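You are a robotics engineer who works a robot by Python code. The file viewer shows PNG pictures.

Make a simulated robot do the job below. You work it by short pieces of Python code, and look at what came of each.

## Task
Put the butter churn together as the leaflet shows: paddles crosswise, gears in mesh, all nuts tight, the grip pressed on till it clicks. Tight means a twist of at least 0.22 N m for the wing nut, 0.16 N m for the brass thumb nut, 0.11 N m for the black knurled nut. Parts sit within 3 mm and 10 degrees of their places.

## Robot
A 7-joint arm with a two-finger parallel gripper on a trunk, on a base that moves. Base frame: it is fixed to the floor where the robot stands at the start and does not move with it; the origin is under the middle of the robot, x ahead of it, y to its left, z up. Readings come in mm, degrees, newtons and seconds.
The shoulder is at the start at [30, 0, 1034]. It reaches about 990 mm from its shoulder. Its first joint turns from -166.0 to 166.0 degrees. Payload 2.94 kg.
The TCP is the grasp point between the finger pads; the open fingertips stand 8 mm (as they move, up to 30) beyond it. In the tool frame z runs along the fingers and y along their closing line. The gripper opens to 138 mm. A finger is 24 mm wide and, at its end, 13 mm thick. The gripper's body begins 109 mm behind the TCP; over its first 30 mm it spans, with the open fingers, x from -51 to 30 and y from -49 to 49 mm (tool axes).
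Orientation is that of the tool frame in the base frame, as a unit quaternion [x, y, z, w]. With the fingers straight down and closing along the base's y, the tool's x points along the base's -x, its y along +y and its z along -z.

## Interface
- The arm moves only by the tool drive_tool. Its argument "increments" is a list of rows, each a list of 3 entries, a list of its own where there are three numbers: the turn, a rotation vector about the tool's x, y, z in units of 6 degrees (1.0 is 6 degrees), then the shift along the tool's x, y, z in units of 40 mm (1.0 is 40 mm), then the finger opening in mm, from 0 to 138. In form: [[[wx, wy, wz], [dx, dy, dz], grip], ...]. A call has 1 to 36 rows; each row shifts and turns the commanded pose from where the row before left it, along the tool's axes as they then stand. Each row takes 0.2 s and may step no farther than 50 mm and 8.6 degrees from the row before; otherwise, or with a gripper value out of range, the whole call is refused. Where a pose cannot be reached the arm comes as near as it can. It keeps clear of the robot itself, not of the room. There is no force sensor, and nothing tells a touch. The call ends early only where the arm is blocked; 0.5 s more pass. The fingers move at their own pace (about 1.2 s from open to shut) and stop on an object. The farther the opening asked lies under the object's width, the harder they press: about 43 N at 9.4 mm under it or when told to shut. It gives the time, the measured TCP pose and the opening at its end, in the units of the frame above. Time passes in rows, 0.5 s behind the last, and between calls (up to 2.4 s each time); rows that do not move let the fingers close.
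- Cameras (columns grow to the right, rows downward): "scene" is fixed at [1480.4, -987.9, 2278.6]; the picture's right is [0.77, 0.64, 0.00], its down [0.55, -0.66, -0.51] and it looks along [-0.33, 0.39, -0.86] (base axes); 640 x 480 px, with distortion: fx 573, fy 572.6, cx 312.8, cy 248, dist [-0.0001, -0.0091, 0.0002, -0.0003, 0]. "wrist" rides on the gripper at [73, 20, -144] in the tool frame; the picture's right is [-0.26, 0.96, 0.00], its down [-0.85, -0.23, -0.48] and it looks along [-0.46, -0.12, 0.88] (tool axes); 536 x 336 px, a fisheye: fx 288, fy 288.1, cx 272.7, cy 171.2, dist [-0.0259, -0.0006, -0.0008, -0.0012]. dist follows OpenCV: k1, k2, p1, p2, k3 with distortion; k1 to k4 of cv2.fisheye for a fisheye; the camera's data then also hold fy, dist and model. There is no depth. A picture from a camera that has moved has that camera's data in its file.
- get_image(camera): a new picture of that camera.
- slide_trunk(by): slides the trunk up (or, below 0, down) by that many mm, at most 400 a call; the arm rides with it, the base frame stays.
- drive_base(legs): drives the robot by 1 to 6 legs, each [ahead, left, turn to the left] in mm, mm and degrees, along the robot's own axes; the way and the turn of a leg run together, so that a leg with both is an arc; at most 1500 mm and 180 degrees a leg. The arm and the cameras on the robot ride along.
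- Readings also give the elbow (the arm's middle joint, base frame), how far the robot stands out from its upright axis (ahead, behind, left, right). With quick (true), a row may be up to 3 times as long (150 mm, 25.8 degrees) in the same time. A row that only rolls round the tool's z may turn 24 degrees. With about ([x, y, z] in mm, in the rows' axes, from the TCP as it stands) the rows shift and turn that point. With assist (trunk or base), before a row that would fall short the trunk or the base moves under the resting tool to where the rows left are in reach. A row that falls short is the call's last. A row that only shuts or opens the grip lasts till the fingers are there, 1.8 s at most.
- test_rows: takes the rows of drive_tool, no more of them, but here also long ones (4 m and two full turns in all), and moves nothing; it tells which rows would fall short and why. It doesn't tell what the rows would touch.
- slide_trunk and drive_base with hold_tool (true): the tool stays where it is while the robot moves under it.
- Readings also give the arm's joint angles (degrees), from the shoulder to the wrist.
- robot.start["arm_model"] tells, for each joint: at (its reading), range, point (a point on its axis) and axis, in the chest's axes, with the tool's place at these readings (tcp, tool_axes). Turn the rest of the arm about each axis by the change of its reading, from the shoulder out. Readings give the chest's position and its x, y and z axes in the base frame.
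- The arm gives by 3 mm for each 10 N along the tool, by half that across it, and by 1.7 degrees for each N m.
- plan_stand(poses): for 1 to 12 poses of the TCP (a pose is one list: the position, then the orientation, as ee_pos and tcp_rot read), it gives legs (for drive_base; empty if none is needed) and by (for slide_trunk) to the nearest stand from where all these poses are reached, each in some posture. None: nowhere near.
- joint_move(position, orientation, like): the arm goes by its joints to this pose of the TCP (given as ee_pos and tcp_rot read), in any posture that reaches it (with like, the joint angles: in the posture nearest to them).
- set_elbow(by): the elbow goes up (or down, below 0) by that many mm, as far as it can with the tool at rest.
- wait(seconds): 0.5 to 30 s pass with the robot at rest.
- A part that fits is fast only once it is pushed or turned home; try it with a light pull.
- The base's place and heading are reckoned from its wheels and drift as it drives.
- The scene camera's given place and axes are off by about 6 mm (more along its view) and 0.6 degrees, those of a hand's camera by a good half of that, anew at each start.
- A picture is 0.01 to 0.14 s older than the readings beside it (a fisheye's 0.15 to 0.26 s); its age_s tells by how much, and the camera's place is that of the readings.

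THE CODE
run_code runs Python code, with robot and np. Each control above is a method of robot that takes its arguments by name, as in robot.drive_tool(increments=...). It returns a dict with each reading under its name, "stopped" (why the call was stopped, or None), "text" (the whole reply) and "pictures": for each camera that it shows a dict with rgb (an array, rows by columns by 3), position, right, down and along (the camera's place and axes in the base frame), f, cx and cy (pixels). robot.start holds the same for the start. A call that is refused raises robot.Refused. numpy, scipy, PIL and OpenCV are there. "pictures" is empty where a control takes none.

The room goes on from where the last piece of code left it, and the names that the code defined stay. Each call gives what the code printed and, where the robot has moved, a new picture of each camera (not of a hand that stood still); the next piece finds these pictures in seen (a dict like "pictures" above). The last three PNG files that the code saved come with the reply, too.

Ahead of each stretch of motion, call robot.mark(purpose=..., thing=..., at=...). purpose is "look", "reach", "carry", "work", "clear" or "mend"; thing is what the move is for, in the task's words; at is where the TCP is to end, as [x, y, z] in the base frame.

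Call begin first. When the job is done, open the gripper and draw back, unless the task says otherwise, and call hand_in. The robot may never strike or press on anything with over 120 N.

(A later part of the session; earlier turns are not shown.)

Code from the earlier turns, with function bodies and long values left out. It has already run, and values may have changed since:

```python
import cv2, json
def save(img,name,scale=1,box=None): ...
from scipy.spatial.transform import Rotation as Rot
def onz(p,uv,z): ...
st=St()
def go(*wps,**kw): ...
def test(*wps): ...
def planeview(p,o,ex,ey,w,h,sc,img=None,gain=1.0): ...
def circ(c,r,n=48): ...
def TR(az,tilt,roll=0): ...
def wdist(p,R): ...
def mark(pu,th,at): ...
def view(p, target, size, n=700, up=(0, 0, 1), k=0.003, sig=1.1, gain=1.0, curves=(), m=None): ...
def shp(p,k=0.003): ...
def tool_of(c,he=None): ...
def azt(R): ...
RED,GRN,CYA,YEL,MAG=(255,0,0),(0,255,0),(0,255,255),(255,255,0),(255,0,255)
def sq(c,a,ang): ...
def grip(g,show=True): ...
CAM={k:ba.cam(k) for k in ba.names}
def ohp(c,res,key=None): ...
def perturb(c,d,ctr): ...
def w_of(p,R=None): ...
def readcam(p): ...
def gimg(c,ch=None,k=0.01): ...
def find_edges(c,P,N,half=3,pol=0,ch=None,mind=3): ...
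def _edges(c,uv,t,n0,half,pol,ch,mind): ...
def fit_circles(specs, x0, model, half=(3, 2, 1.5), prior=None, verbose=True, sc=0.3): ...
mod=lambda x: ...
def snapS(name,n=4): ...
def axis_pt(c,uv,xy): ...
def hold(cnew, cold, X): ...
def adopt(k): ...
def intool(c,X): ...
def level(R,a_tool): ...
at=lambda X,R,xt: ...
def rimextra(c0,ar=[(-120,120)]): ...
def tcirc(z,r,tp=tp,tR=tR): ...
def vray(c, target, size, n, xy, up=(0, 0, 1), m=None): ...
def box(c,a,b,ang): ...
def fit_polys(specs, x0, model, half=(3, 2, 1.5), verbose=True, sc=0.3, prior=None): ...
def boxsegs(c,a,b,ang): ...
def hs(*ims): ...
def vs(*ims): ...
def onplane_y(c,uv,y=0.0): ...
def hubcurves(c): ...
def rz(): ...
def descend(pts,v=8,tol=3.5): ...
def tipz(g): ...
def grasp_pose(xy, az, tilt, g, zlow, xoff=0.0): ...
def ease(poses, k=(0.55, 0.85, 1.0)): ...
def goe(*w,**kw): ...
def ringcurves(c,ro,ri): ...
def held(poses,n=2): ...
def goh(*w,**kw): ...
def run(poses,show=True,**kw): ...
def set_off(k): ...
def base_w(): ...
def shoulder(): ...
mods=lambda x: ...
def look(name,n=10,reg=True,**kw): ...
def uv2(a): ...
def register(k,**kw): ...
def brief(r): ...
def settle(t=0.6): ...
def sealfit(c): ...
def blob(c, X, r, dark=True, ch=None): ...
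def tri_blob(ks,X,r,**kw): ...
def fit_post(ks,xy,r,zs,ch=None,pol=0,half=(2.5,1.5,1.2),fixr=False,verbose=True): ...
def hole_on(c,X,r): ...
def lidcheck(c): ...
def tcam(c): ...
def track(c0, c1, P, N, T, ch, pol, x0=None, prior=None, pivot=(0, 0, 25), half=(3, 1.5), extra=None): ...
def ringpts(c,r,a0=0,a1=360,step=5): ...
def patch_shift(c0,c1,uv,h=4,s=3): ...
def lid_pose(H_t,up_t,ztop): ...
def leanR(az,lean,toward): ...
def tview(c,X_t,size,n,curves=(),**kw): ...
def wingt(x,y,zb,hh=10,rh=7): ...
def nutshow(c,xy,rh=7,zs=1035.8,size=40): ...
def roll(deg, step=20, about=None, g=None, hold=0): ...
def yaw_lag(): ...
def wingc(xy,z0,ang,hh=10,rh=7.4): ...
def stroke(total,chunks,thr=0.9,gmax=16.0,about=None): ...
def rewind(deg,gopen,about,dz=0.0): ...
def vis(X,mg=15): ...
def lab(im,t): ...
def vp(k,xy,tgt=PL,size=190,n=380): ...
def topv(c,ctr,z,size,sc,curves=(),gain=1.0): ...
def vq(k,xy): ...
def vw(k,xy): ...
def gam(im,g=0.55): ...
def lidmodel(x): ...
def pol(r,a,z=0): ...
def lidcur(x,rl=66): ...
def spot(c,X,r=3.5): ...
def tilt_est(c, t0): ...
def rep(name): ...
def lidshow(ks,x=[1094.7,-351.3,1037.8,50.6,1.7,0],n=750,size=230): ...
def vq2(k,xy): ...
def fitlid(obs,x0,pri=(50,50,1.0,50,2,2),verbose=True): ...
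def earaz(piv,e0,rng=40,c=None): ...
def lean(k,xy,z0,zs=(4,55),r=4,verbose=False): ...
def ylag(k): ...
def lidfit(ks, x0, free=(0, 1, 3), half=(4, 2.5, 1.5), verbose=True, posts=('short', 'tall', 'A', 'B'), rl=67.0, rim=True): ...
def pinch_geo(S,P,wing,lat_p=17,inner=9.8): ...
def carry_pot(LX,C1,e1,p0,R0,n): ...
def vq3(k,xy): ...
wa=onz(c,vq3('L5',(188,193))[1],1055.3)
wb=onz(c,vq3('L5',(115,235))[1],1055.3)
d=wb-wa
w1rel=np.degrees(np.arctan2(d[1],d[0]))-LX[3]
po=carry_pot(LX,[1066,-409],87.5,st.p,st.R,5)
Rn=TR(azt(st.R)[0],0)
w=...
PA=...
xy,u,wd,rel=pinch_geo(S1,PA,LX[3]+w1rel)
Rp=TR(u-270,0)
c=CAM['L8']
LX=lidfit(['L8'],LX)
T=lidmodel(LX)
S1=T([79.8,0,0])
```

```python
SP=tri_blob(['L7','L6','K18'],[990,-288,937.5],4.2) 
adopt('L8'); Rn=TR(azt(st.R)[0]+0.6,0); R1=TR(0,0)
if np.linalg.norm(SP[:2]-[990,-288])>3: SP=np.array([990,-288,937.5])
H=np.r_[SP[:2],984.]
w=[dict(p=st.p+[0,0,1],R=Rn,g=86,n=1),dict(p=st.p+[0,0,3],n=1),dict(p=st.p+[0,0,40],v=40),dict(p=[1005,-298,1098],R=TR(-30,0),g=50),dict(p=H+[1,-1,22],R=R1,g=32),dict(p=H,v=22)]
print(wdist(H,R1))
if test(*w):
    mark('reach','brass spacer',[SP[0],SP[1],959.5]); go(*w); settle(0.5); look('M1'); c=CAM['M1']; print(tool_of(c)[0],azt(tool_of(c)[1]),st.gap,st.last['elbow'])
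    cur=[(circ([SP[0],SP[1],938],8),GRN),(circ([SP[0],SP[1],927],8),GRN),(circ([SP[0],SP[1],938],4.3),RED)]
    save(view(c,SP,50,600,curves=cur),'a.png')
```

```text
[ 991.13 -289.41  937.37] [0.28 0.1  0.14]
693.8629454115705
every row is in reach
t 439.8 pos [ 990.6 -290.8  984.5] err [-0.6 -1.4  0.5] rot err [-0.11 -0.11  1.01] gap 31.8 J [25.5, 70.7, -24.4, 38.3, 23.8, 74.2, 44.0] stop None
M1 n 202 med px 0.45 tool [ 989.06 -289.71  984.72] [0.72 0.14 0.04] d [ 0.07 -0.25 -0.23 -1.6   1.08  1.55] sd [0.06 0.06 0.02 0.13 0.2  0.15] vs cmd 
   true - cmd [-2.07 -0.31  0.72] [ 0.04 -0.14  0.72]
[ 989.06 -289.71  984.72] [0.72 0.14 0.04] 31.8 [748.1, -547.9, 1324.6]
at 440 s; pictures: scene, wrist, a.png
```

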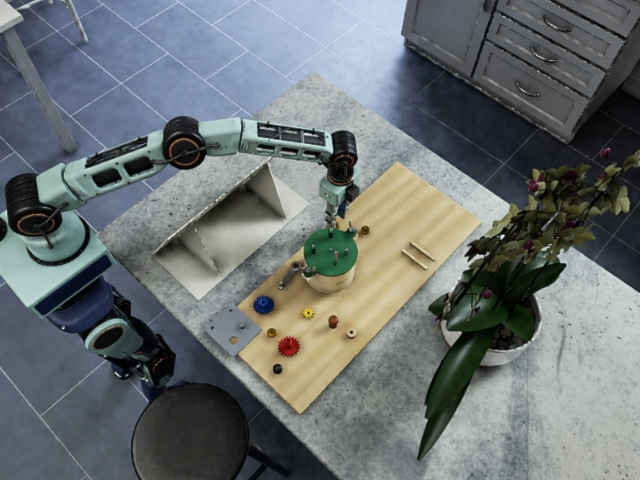

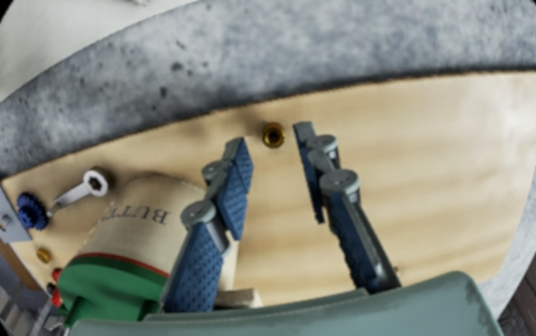

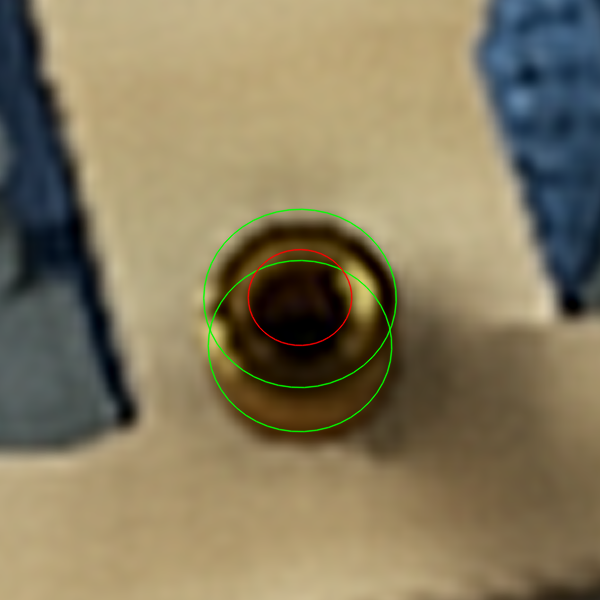

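```python
adopt('M1'); G=np.array([990.2,-289.2,959.5])
go(dict(p=G+[0,0,7],R=R1,v=20),dict(p=G,v=7),show=False); print(w_of(st.mp)-st.p); grip(0)
T=lidmodel(LX); TP=T(pol(38.2,-120)); R2=TR(60,0); sp_t=np.array([0,0,32.6])
H=np.r_[TP[:2],1152.]
w=[dict(p=G+[-2,-4,25],v=25),dict(p=[976,-330,1060],R=TR(12,0)),dict(p=[1000,-378,1135],R=TR(30,0)),dict(p=H+[-14,-8,3],R=R2),dict(p=H,v=16)]
if 13<st.gap<18 and test(*w):
    mark('carry','brass spacer',[TP[0],TP[1],1069]); go(*w); settle(0.6); look('M2'); c=CAM['M2']; print(tool_of(c)[0],azt(tool_of(c)[1]),st.gap)
    LX=lidfit(['M2'],LX)
    save(hs(gam(tview(c,[0,0,33],50,700,curves=[(circ([0,0,21.6],8),GRN),(circ([0,0,32.6],8),CYA),(circ([0,0,21.6],4.3),RED),(circ([0,0,32.6],4.3),YEL)]),0.7),lidshow(['M2'],LX,n=700)),'a.png')
```

```text
[ 3.77 -1.13 -0.6 ]
t 441.9 pos [ 994.3 -290.8  959.1] err [ 4.1 -1.6 -0.4] rot err [0.23 0.11 0.09] gap 17.2 J [26.2, 73.3, -23.9, 37.1, 24.3, 72.6, 44.7] stop None
every row is in reach
t 445.6 pos [1102.5 -431.1 1149.6] err [ 4.4  0.4 -2.4] rot err [-0.06  0.1   0.28] gap 17.2 J [43.1, 58.1, -17.6, 34.2, 15.0, 89.1, -27.3] stop None
M2 n 3314 med px 0.12 tool [1100.09 -429.78 1149.81] [60.04 -0.05  0.15] d [ 0.07 -0.13 -0.28 -2.33  0.18  0.1 ] sd [0.01 0.01 0.   0.07 0.07 0.04] vs cmd 
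   true - cmd [ 1.94  1.7  -2.19] [0.04 0.16 0.04]
[1100.09 -429.78 1149.81] [60.04 -0.05  0.15] 17.2
lid [1064.89 -409.78 1036.     87.66    0.      0.  ] n 91 res 0.19
at 446 s; pictures: scene, wrist, a.png
```

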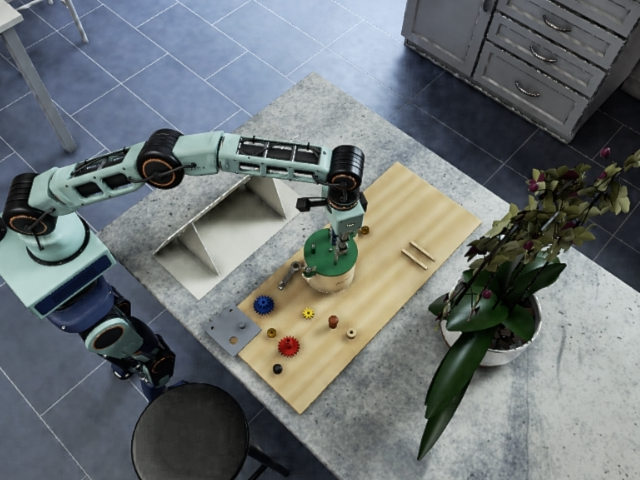

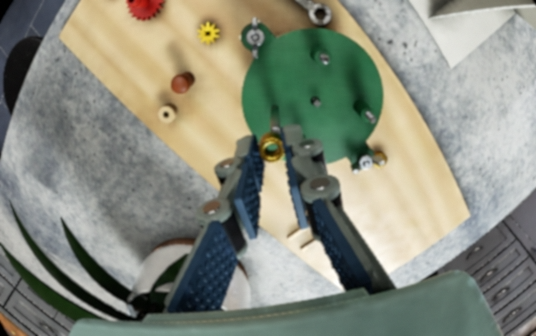

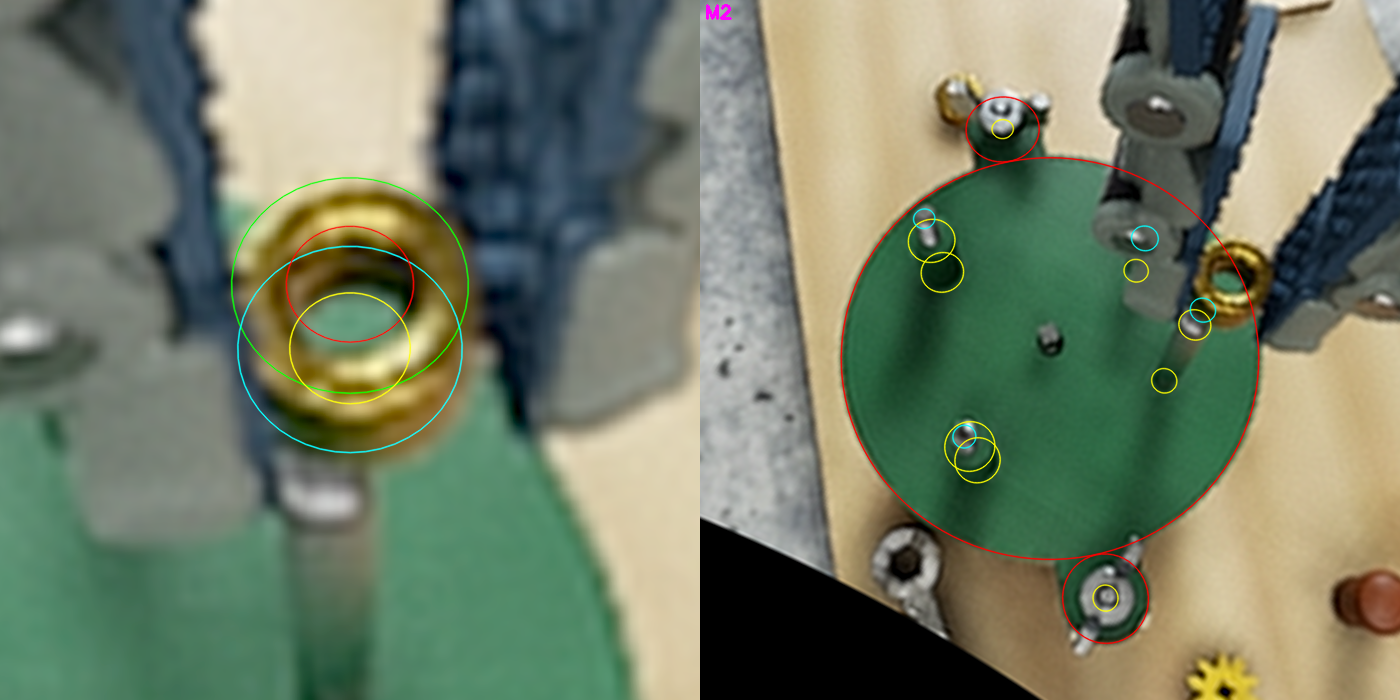

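```python
c=CAM['M2']; tc=tcam(c)
def tpick(c,xy,zt,tgt,size,n):
    tc=tcam(c); return onz(tc,vray(tc,tgt,size,n,xy,up=(0,0,-1)),zt)
for nm,xy,z in [('top ctr',(358,301),21.6),('see-through',(356,318),27.1),('bottom front',(368,467),32.6),('top far',(355,186),21.6),('top near',(360,422),21.6)]:
    print(nm,np.round(tpick(c,xy,z,[0,0,33],50,700),2))
T=lidmodel(LX); TP=T(pol(38.2,-120)); print(TP,intool(c,TP),intool(c,TP+[0,0,58.5]))
x=fit_post(['M2'],TP[:2],4,np.arange(1046,1085,1.5),ch=(-1,1.0,0),pol=1)
cur=[(circ(TP+[0,0,z],r),col) for z,r,col in [(0,4,YEL),(58.5,4,YEL),(70,3,CYA)]]
st_=np.array([0.7,0.35,0])
save(hs(gam(view(c,TP+[0,0,45],60,750,curves=cur),0.7),gam(tview(c,[0,0,33],40,750,curves=[(circ(st_+[0,0,21.6],8.3),GRN),(circ(st_+[0,0,32.6],8.3),CYA),(circ(st_+[0,0,21.6],4.6),RED),(circ(st_+[0,0,32.6],4.6),YEL)]),0.7)),'a.png')
```

```text
top ctr [ 1.42 -0.2  21.6 ]
see-through [ 0.26 -0.4  27.1 ]
bottom front [ 9.13  1.19 32.6 ]
top far [-6.96 -2.33 21.6 ]
top near [ 9.9   2.03 21.6 ]
[1097.17 -430.22 1036.  ] [  1.75   2.01 113.81] [ 1.8   2.16 55.31]
post [1098.97 -428.41    4.  ] n 53 res 0.19
at 446 s; pictures: a.png
```

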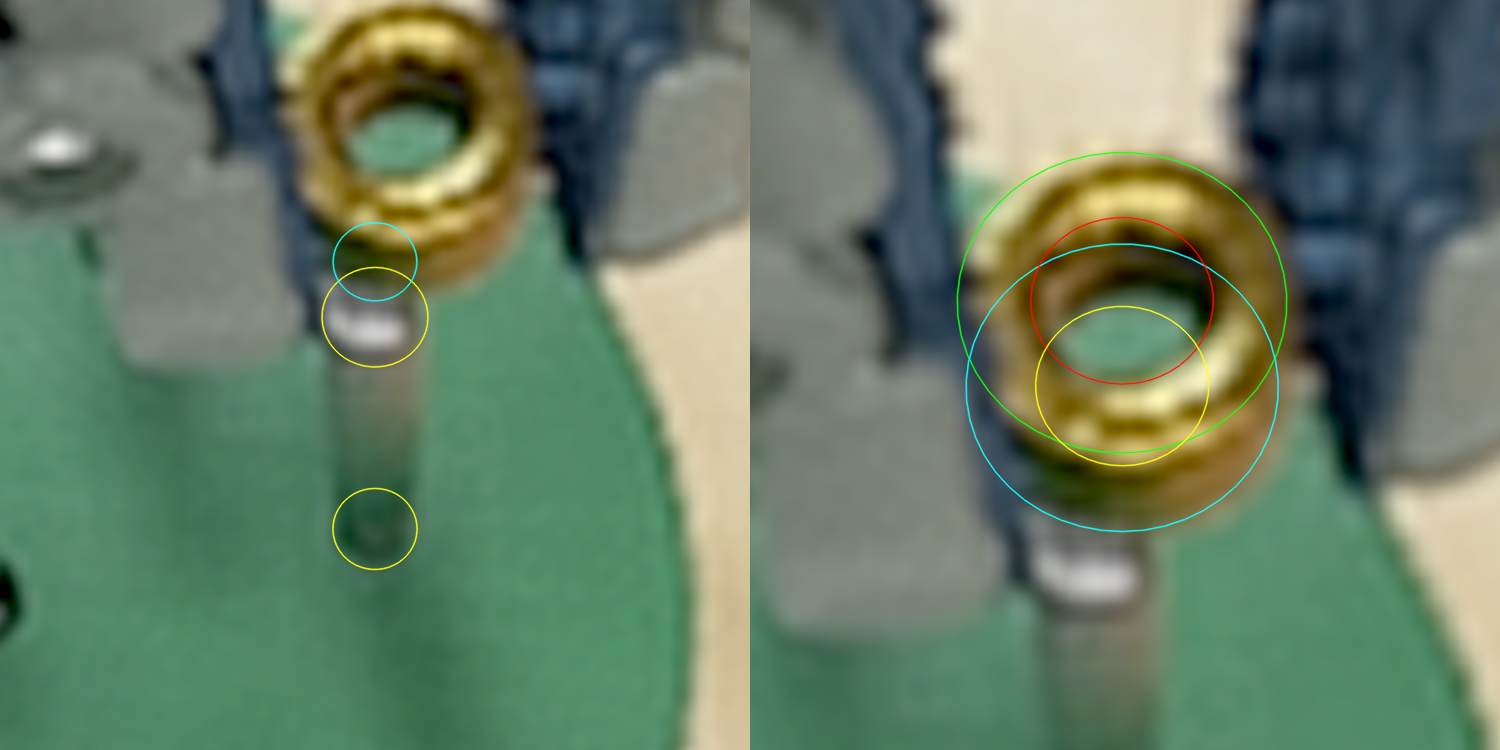

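```python
adopt('M2'); sp_t=np.array([0.9,-0.3,32.6]); XY=TP[:2].copy()
ok=descend([at([*XY,z],R2,sp_t) for z in (1109,1103,1097)],v=8,tol=2.0) if (go(dict(p=at([*XY,1113],R2,sp_t),R=R2,v=6),show=False) or True) else 0
settle(0.5); look('M3'); c=CAM['M3']; LX=lidfit(['M3'],LX); T=lidmodel(LX); TP=T(pol(38.2,-120)); print(intool(c,TP+[0,0,58.5]))
cur=[(circ(TP+[0,0,z],r),col) for z,r,col in [(0,4,YEL),(58.5,4,YEL),(70,3,CYA)]]
save(hs(gam(view(c,TP+[0,0,50],60,700,curves=cur),0.7),gam(tview(c,[0,0,33],40,700),0.7)),'a.png')
```

```text
at [1097.4 -429.3 1141.6] lag [ 2.18 -0.69 -1.2 ] gap 17.2
at [1097.4 -429.3 1135.6] lag [ 1.88 -2.49 -0.  ] gap 17.2
at [1097.4 -429.3 1129.6] lag [ 3.68 -0.3   0.4 ] gap 17.2
M3 n 3114 med px 0.12 tool [1097.95 -430.17 1130.16] [60.04 -0.06  0.16] d [ 0.08 -0.06 -0.28 -2.1   0.23  1.42] sd [0.01 0.01 0.   0.07 0.07 0.04] vs cmd 
   true - cmd [ 0.6  -0.88  0.56] [0.03 0.17 0.04]
lid [1064.84 -409.78 1036.     87.56    0.      0.  ] n 74 res 0.30
[ 0.49  0.61 35.66]
at 450 s; pictures: scene, wrist, a.png
```

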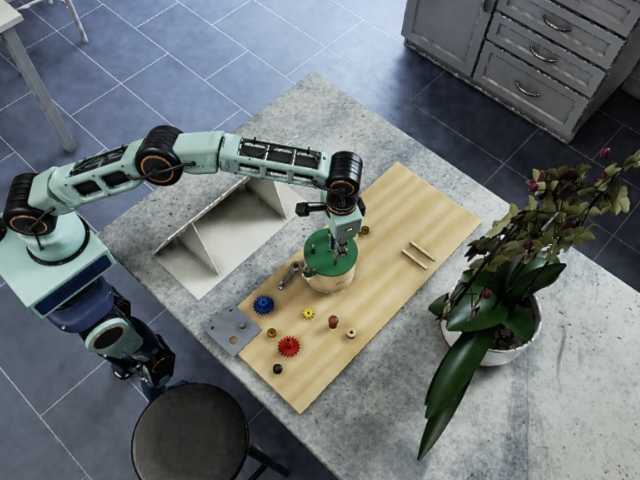

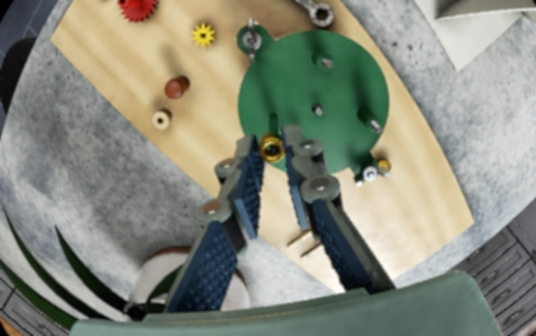

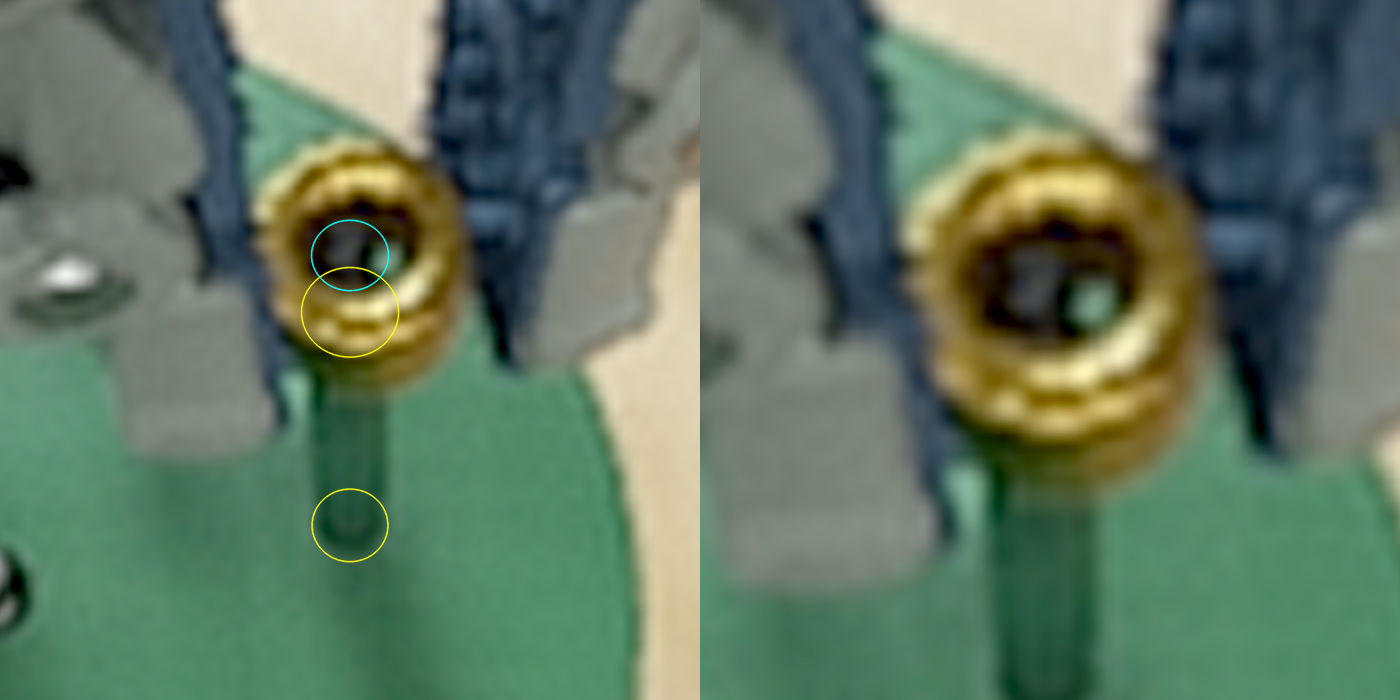

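```python
adopt('M3'); sp_t=np.array([0.95,-0.55,32.6]); XY=TP[:2].copy()
go(dict(p=at([*XY,1096],R2,sp_t),R=R2,v=3),show=False)
ok=descend([at([*XY,z],R2,sp_t) for z in (1090.5,)],v=4,tol=1.8)
if ok: ok=descend([at([*XY,z],R2,sp_t) for z in (1065,1042,1037)],v=14,tol=2.5)
settle(0.5); look('M4'); c=CAM['M4']; LX=lidfit(['M4'],LX); T=lidmodel(LX); TP=T(pol(38.2,-120)); print(intool(c,TP))
save(hs(gam(view(c,TP+[0,0,10],70,700),0.7),lidshow(['M4'],LX,n=700)),'a.png')
```

```text
at [1097.1 -429.2 1123.1] lag [ 2.56 -1.21 -0.2 ] gap 17.2
at [1097.1 -429.2 1097.6] lag [ 3.56 -1.81 -0.3 ] gap 17.2
at [1097.1 -429.2 1074.6] lag [ 2.46 -2.21  1.1 ] gap 17.2
at [1097.1 -429.2 1069.6] lag [ 2.86 -1.21 -0.6 ] gap 17.2
M4 n 2338 med px 0.13 tool [1097.46 -429.12 1069.35] [60.02  0.08 -0.18] d [ 0.09 -0.   -0.21 -2.05  0.6   0.68] sd [0.01 0.01 0.01 0.07 0.07 0.04] vs cmd 
   true - cmd [ 0.38  0.06 -0.25] [-0.02 -0.2   0.02]
lid [1064.79 -409.86 1036.     87.18    0.      0.  ] n 63 res 0.17
[ 1.59 -0.13 33.35]
at 456 s; pictures: scene, wrist, a.png
```

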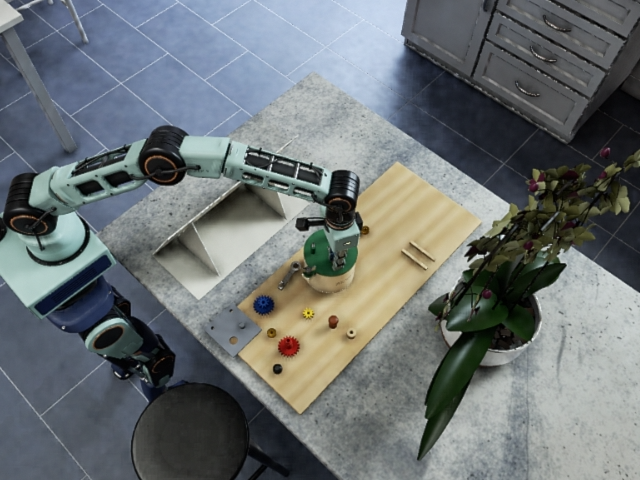

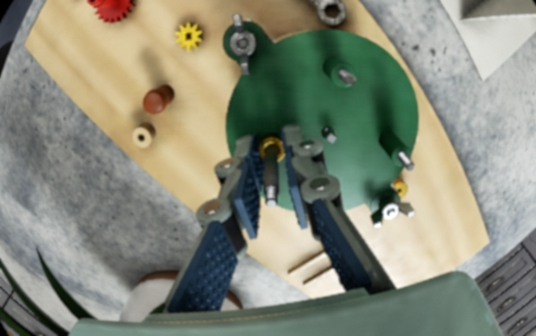

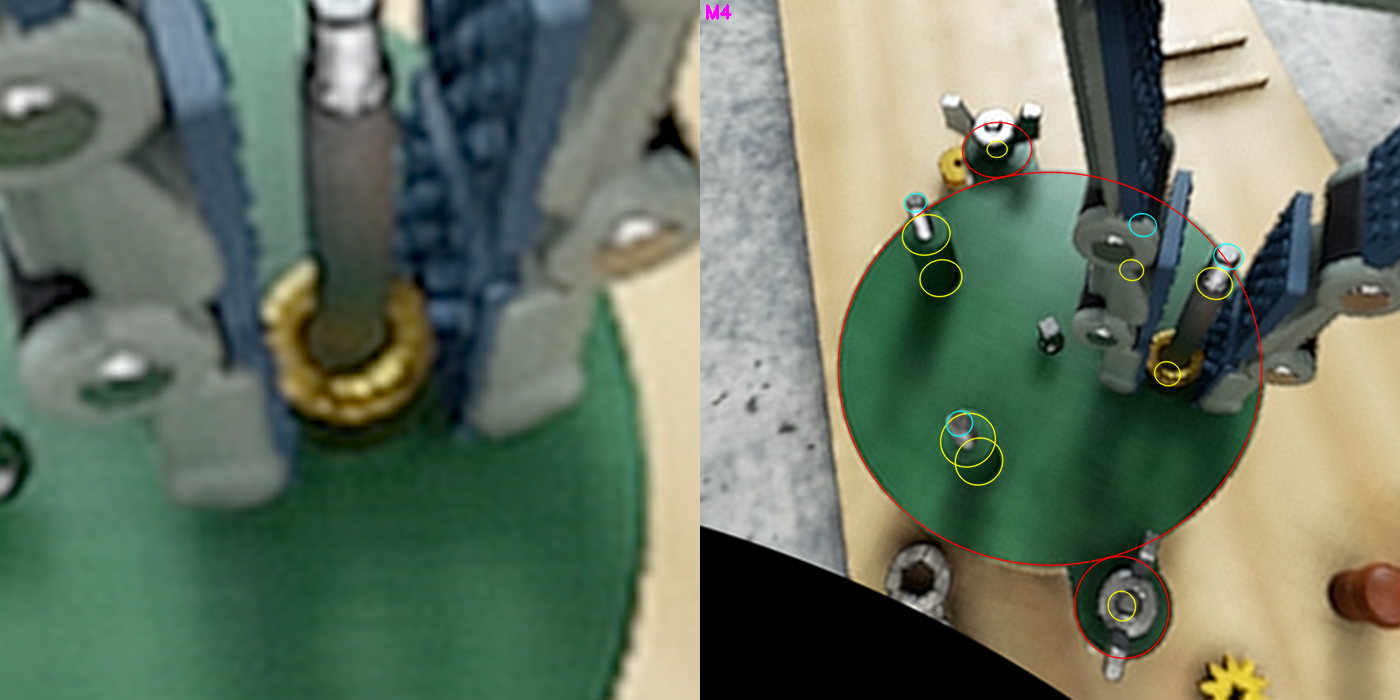

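```python
Y0=tri_blob(['M2','M3','M4','L6','S20'],[1104,-538,935],3.2,ch=(1,1,0)) if True else None
ims=[lab(topv(CAM[k],Y0,Y0[2],40,10),k) for k in ['M2','M4','L6','L5']]
C=np.array([LX[0],LX[1]])
ims2=[]
for k in ['M2','M3','M4','L7','L8','K17','K22','L5']:
    L=lidfit([k],LX if k[0]=='M' else {'L7':[1066.1,-410.8,1036,87.5,0,0],'L8':[1065.9,-411,1036,87.5,0,0],'K17':[1068.1,-407.8,1036.5,74.65,0.5,0],'K22':[1123.8,-458.9,1036,17.6,0,0],'L5':[1075.6,-406,1036,74.85,0,0]}[k])
    Z=Rot.from_euler('z',L[3]-87.5,degrees=True)
    im=planeview(CAM[k],[L[0],L[1],1045.6],Z.apply([1,0,0]),Z.apply([0,-1,0]),20,20,20,shp(CAM[k]))
    ims2.append(lab(gam(im,0.7),k))
save(vs(hs(*ims),hs(*ims2[:4]),hs(*ims2[4:])),'a.png')
```

```text
[1104.53 -538.59  933.21] [0.32 0.28 0.32 0.76 0.1 ]
lid [1064.9  -409.78 1036.     87.65    0.      0.  ] n 91 res 0.20
lid [1064.85 -409.76 1036.     87.55    0.      0.  ] n 74 res 0.29
lid [1064.79 -409.86 1036.     87.18    0.      0.  ] n 63 res 0.11
lid [1066.12 -410.83 1036.     87.48    0.      0.  ] n 85 res 0.23
lid [1065.91 -411.   1036.     87.58    0.      0.  ] n 73 res 0.29
lid [1067.66 -407.34 1036.5    73.98    0.5     0.  ] n 92 res 0.16
lid [1124.21 -459.07 1036.     17.69    0.      0.  ] n 87 res 0.15
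lid [1076.6  -405.85 1036.     74.9     0.      0.  ] n 85 res 0.30
at 456 s; pictures: a.png
```

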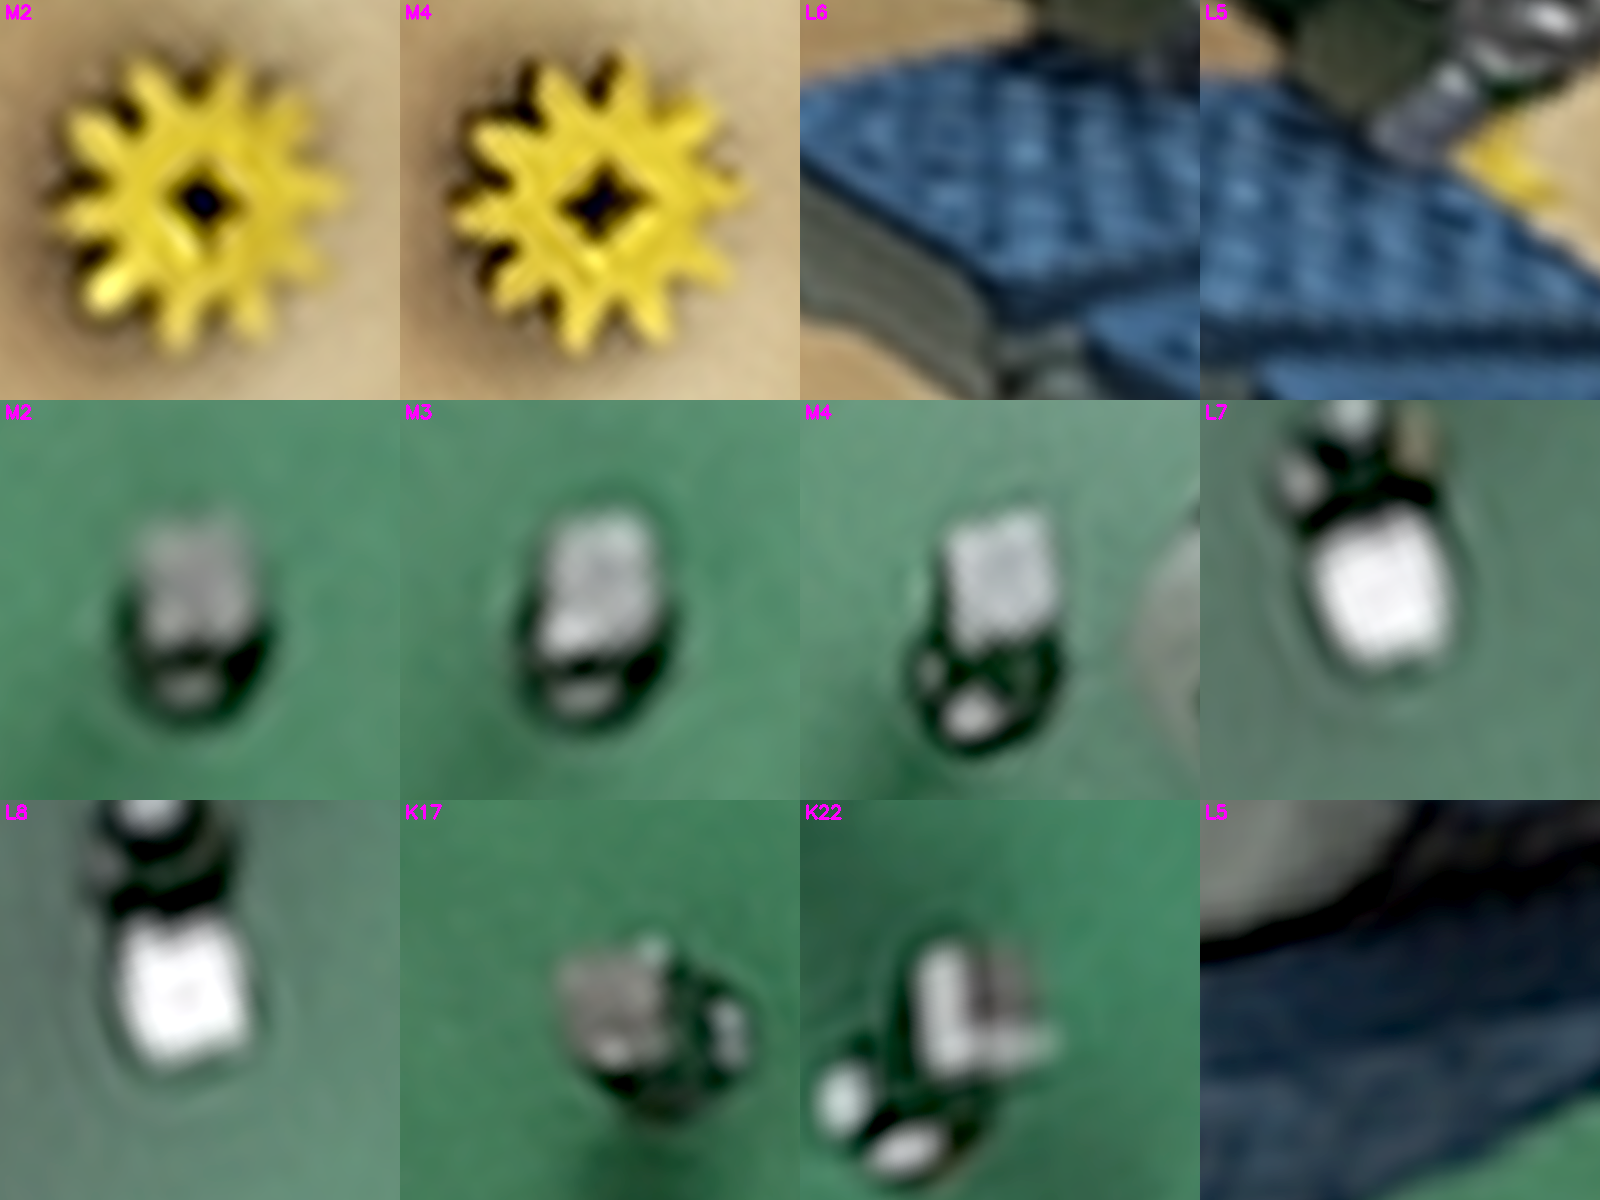

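```python
adopt('M4'); p0=st.p.copy(); R3=TR(131,0); YG=np.array([1104.5,-538.8]); H=np.r_[YG,982.]
mark('clear','brass spacer',p0+[0,0,32])
w=[dict(p=p0-[0,0,0.5],R=R2,g=26,n=1),dict(p=p0,n=1),dict(p=p0+[0,0,34],v=34),dict(p=p0+[-12,-30,40],g=40,n=1),dict(p=[1100,-530,1085],R=TR(115,0),g=43),dict(p=H+[0,-1,24],R=R3),dict(p=H,v=24)]
if test(*w):
    go(*w[:3],show=False); mark('reach','yellow gear',[*YG,958.5]); go(*w[3:]); settle(0.5); look('N1'); c=CAM['N1']; print(tool_of(c)[0],azt(tool_of(c)[1]),st.gap)
    def gearc(ctr,z,N,rt,rr,ph):
        a=np.radians(ph+360/N*np.repeat(np.arange(N),4)+np.tile([-0.30,-0.09,0.09,0.30],N)*360/N); r=np.tile([rr,rt,rt,rr],N)
        P=np.c_[ctr[0]+r*np.cos(a),ctr[1]+r*np.sin(a),0*a+z]; return np.r_[P,P[:1]]
    save(hs(topv(c,YG,934.8,44,16,[(gearc(YG,0,10,15,9.4,5),RED),(sq([*YG,0],6.3,50),GRN)]),view(c,[*YG,932],50,704)),'a.png')
```

```text
every row is in reach
t 459.9 pos [1106.8 -539.   979.7] err [ 2.3 -0.2 -2.3] rot err [-0.01  0.26 -0.06] gap 42.8 J [54.1, 53.4, -4.3, 70.9, 4.4, 56.2, -104.3] stop None
N1 n 505 med px 0.26 tool [1104.51 -538.54  981.31] [130.78   0.08   0.22] d [ 0.05  0.07 -0.24 -1.52  0.18  0.08] sd [0.03 0.07 0.03 0.3  0.1  0.11] vs cmd 
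   true - cmd [ 0.01  0.26 -0.69] [-0.08  0.22 -0.22]
[1104.51 -538.54  981.31] [130.78   0.08   0.22] 42.8
at 461 s; pictures: scene, wrist, a.png
```

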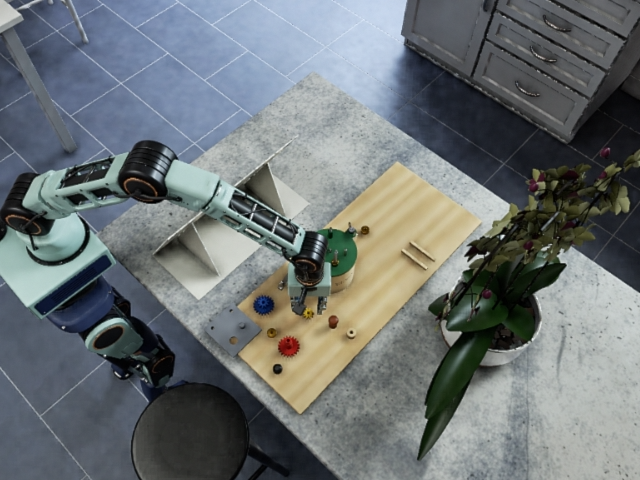

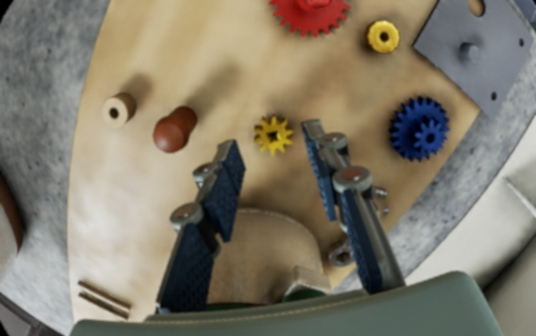

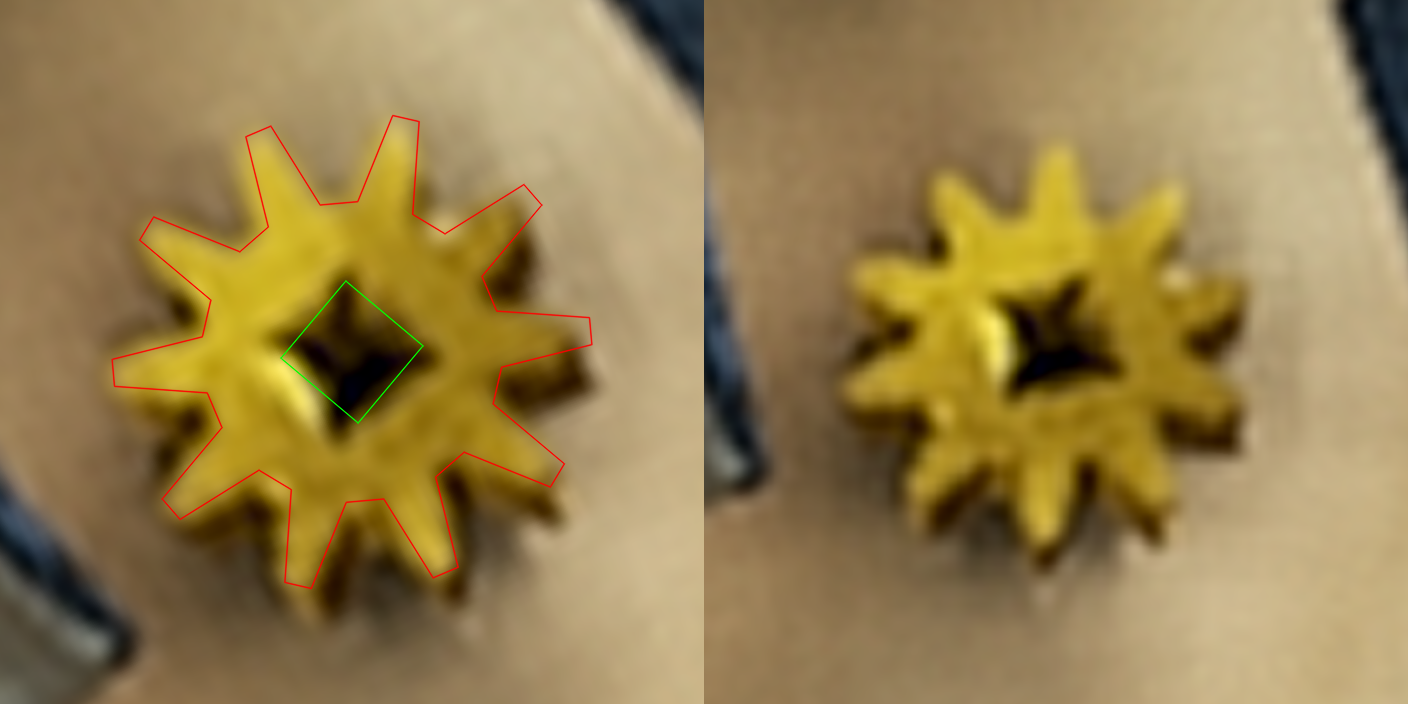

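```python
adopt('N1'); G=np.array([1104.3,-538.8,958.6])
go(dict(p=G+[0,0,7],R=R3,v=16),dict(p=G,v=7),show=False); print(w_of(st.mp)-st.p); grip(0)
R4=TR(184,0); C=np.array(LX[:2]); H=np.r_[C,1094.]
w=[dict(p=G+[0,0,25],v=25),dict(p=[1098,-534,1090],R=TR(150,0)),dict(p=[1068,-490,1125],R=TR(178,0)),dict(p=[C[0],C[1]-15,1120],R=R4),dict(p=H+[0,0,10],v=22),dict(p=H,v=10)]
if 26<st.gap<32 and test(*w):
    mark('carry','yellow gear',[*C,1068]); go(*w); settle(0.6); look('N2'); c=CAM['N2']; print(tool_of(c)[0],azt(tool_of(c)[1]),st.gap)
    LX=lidfit(['N2'],LX)
    im=planeview(tcam(c),[0,0,23.8],[-1,0,0],[0,-1,0],44,44,16,shp(c))
    save(hs(im,gam(tview(c,[0,0,33],50,704),0.7)),'a.png'); save(lidshow(['N2'],LX,n=800),'b.png')
```

```text
[ 4.47 -1.21  0.3 ]
t 462.2 pos [1108.5 -541.9  958.6] err [ 4.2 -3.1 -0. ] rot err [ 0.36 -0.04  0.34] gap 29.7 J [54.5, 54.9, -4.0, 71.8, 4.4, 53.1, -104.8] stop None
every row is in reach
t 465.7 pos [1066.  -412.9 1096.6] err [ 1.2 -3.   2.6] rot err [ 0.   -0.11  0.22] gap 29.7 J [48.7, 53.0, 8.1, 52.0, -6.7, 75.4, -140.5] stop None
N2 n 1403 med px 0.14 tool [1063.48 -412.98 1095.56] [-175.88   -0.      0.1 ] d [-0.09  0.1  -0.13 -1.66  0.23 -0.29] sd [0.02 0.02 0.02 0.17 0.17 0.16] vs cmd 
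   true - cmd [-1.31 -3.12  1.56] [-0.1  -0.01  0.12]
[1063.48 -412.98 1095.56] [-175.88   -0.      0.1 ] 29.7
lid [1064.91 -412.29 1036.     88.19    0.      0.  ] n 45 res 0.18
at 466 s; pictures: scene, wrist, a.png, b.png
```

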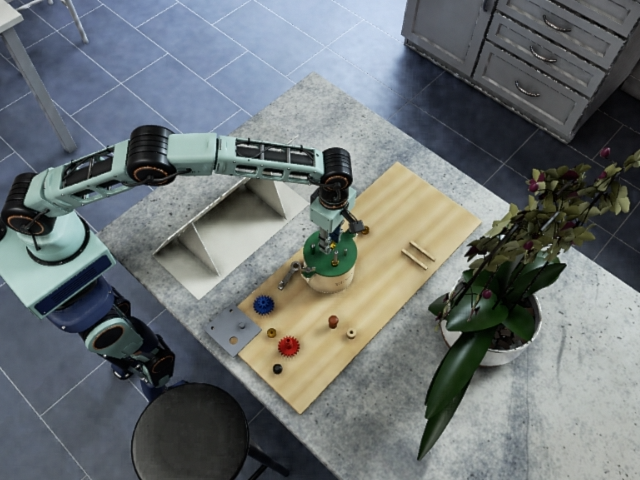

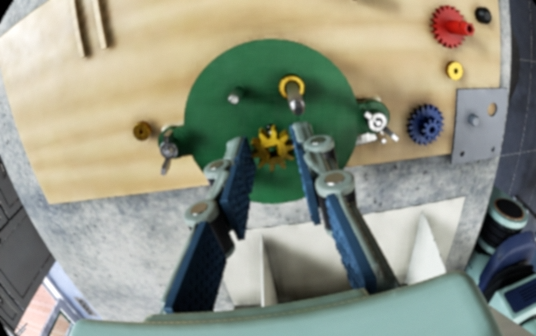

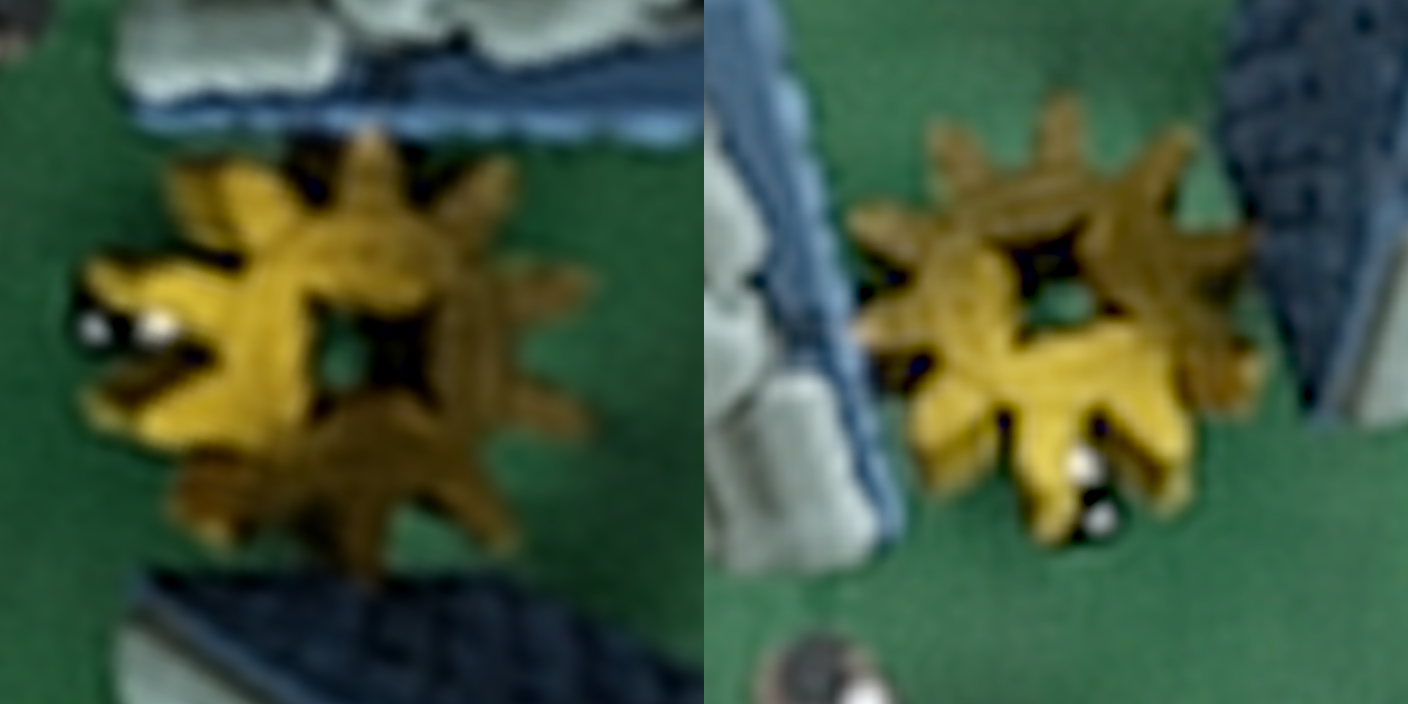

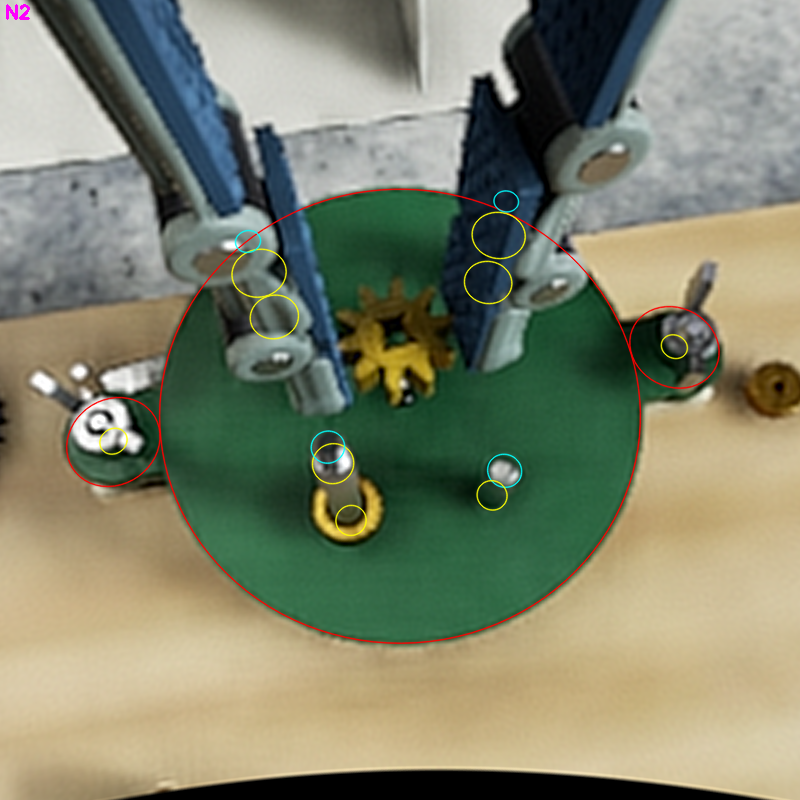

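```python
c=CAM['N2']; C=np.array(LX[:2])
cur=[(circ([*C,1035.8],4),YEL),(sq([*C,1045.6],5.7,10),RED)]
a=view(c,[*C,1040],30,750,curves=cur,gain=1.3); b=view(c,[*C,1040],30,750,gain=1.3)
save(hs(gam(a,0.7),gam(b,0.7)),'a.png')
L2_=lidfit(['N2'],LX,posts=()); snapS('S21'); print(lidfit(['S21'],LX),lidfit(['S20'],LX))
im=planeview(tcam(c),[0,0,23.8],[-1,0,0],[0,-1,0],44,44,16,shp(c)).copy()
for P,col in [(gearc([-0.9,-0.25],0,10,15,9.4,90),RED),(sq([-0.9,-0.25,0],6.5,0),GRN)]:
    uv=np.c_[-P[:,0]*16+351.5,-P[:,1]*16+351.5]; cv2.polylines(im,[np.round(uv*16).astype(np.int32)],False,col,1,cv2.LINE_AA,4)
save(hs(gam(im,0.7),topv(c,C,1035.8,150,704/150,[(circ([*C,0],67,120),RED)])),'b.png')
```

```text
lid [1064.82 -412.42 1036.     88.21    0.      0.  ] n 18 res 0.20
lid [1065.28 -411.15 1036.     87.36    0.      0.  ] n 90 res 0.20
lid [1065.9  -409.11 1036.     87.81    0.      0.  ] n 90 res 0.10
[1065.28 -411.15 1036.     87.36    0.      0.  ] [1065.9  -409.11 1036.     87.81    0.      0.  ]
at 466 s; pictures: a.png, b.png
```

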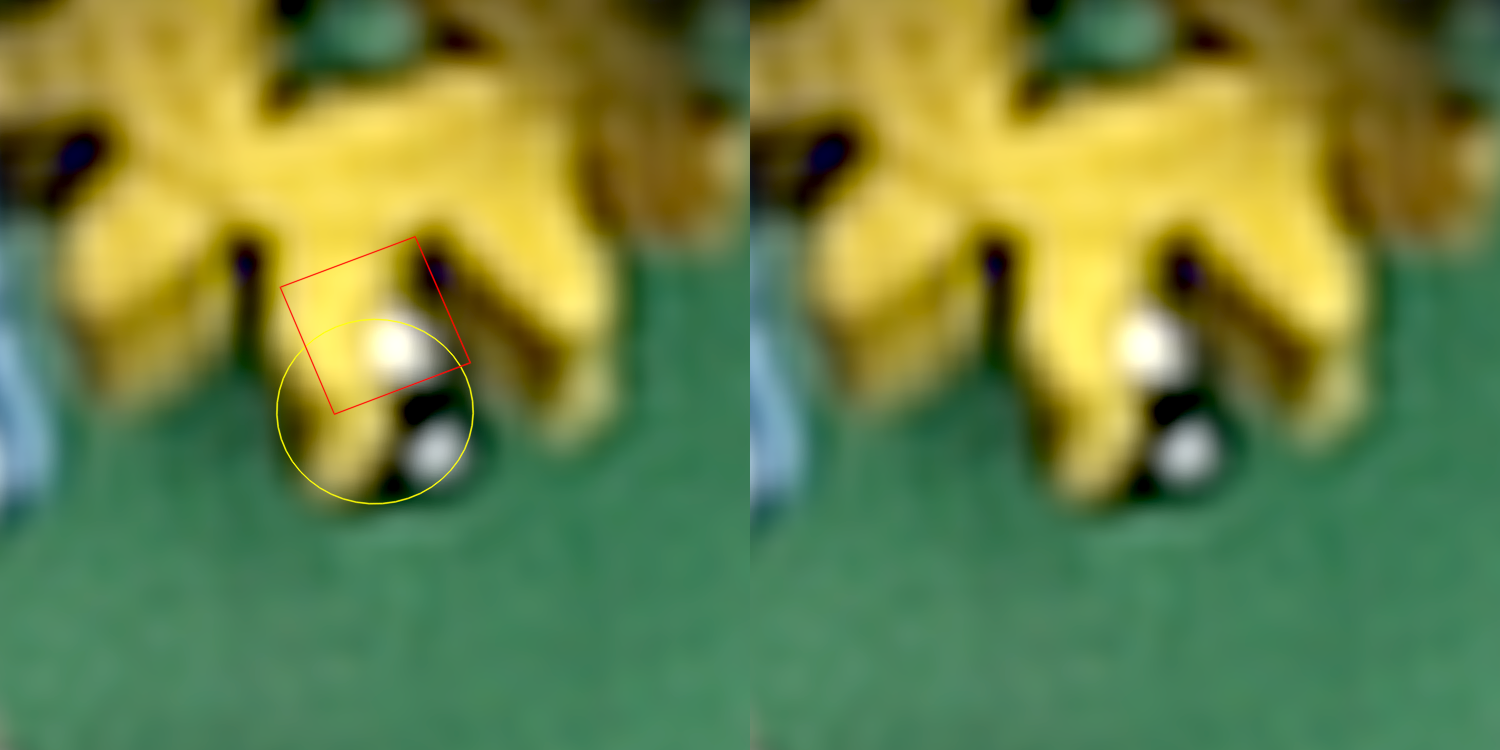

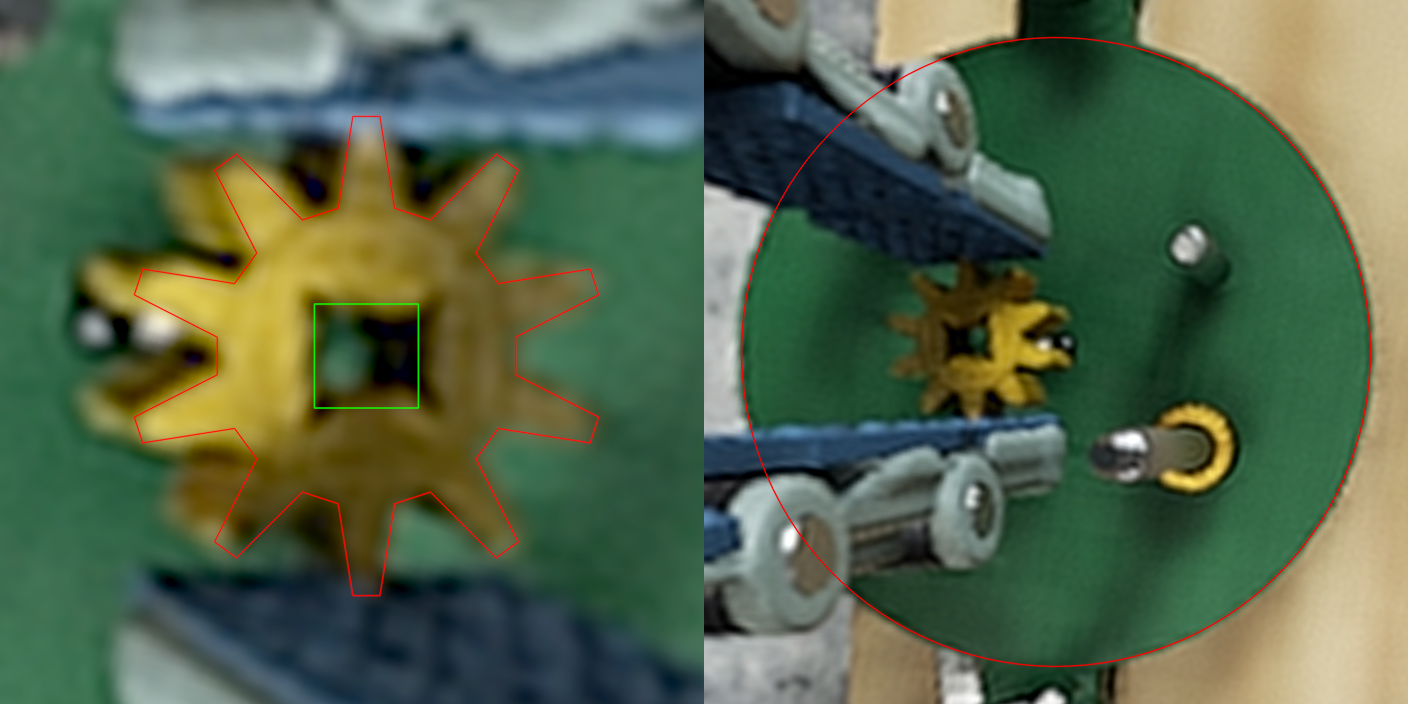

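```python
adopt('N2'); yg_t=np.array([-0.9,-0.25,31.8]); R4=TR(189.5,0); XY=np.array(LX[:2])+[0.1,0.45]
go(dict(p=at([*XY,1052],R4,yg_t),R=R4,v=12),dict(p=at([*XY,1047.8],R4,yg_t),v=4)); settle(0.5); look('N3'); c=CAM['N3']
L3=lidfit(['N3'],LX); tp,tR=tool_of(c); N=tp+tR.apply(yg_t); print('gear bottom',N,'off',N[:2]-XY,'off vs fresh fit',N[:2]-L3[:2]-[0.1,0.45],azt(tR))
save(hs(gam(tview(c,[0,0,30],44,700),0.7),lidshow(['N3'],L3,n=700)),'a.png')
```

```text
t 467.4 pos [1069.2 -410.4 1078.9] err [ 3.2  1.5 -0.7] rot err [ 0.14 -0.33  0.  ] gap 29.7 J [49.1, 54.4, 9.0, 52.3, -7.7, 73.5, -145.3] stop None
N3 n 1511 med px 0.15 tool [1066.66 -410.91 1078.06] [-170.64   -0.17    0.01] d [-0.12  0.05 -0.13 -1.07 -0.46  0.52] sd [0.02 0.02 0.02 0.16 0.16 0.17] vs cmd 
   true - cmd [ 0.72  1.03 -1.54] [ 0.01 -0.17 -0.14]
lid [1064.62 -412.43 1036.     89.04    0.      0.  ] n 47 res 0.16
gear bottom [1065.82 -410.8  1046.26] off [0.82 1.04] off vs fresh fit [1.1  1.19] [-170.64   -0.17    0.01]
at 473 s; pictures: scene, wrist, a.png
```

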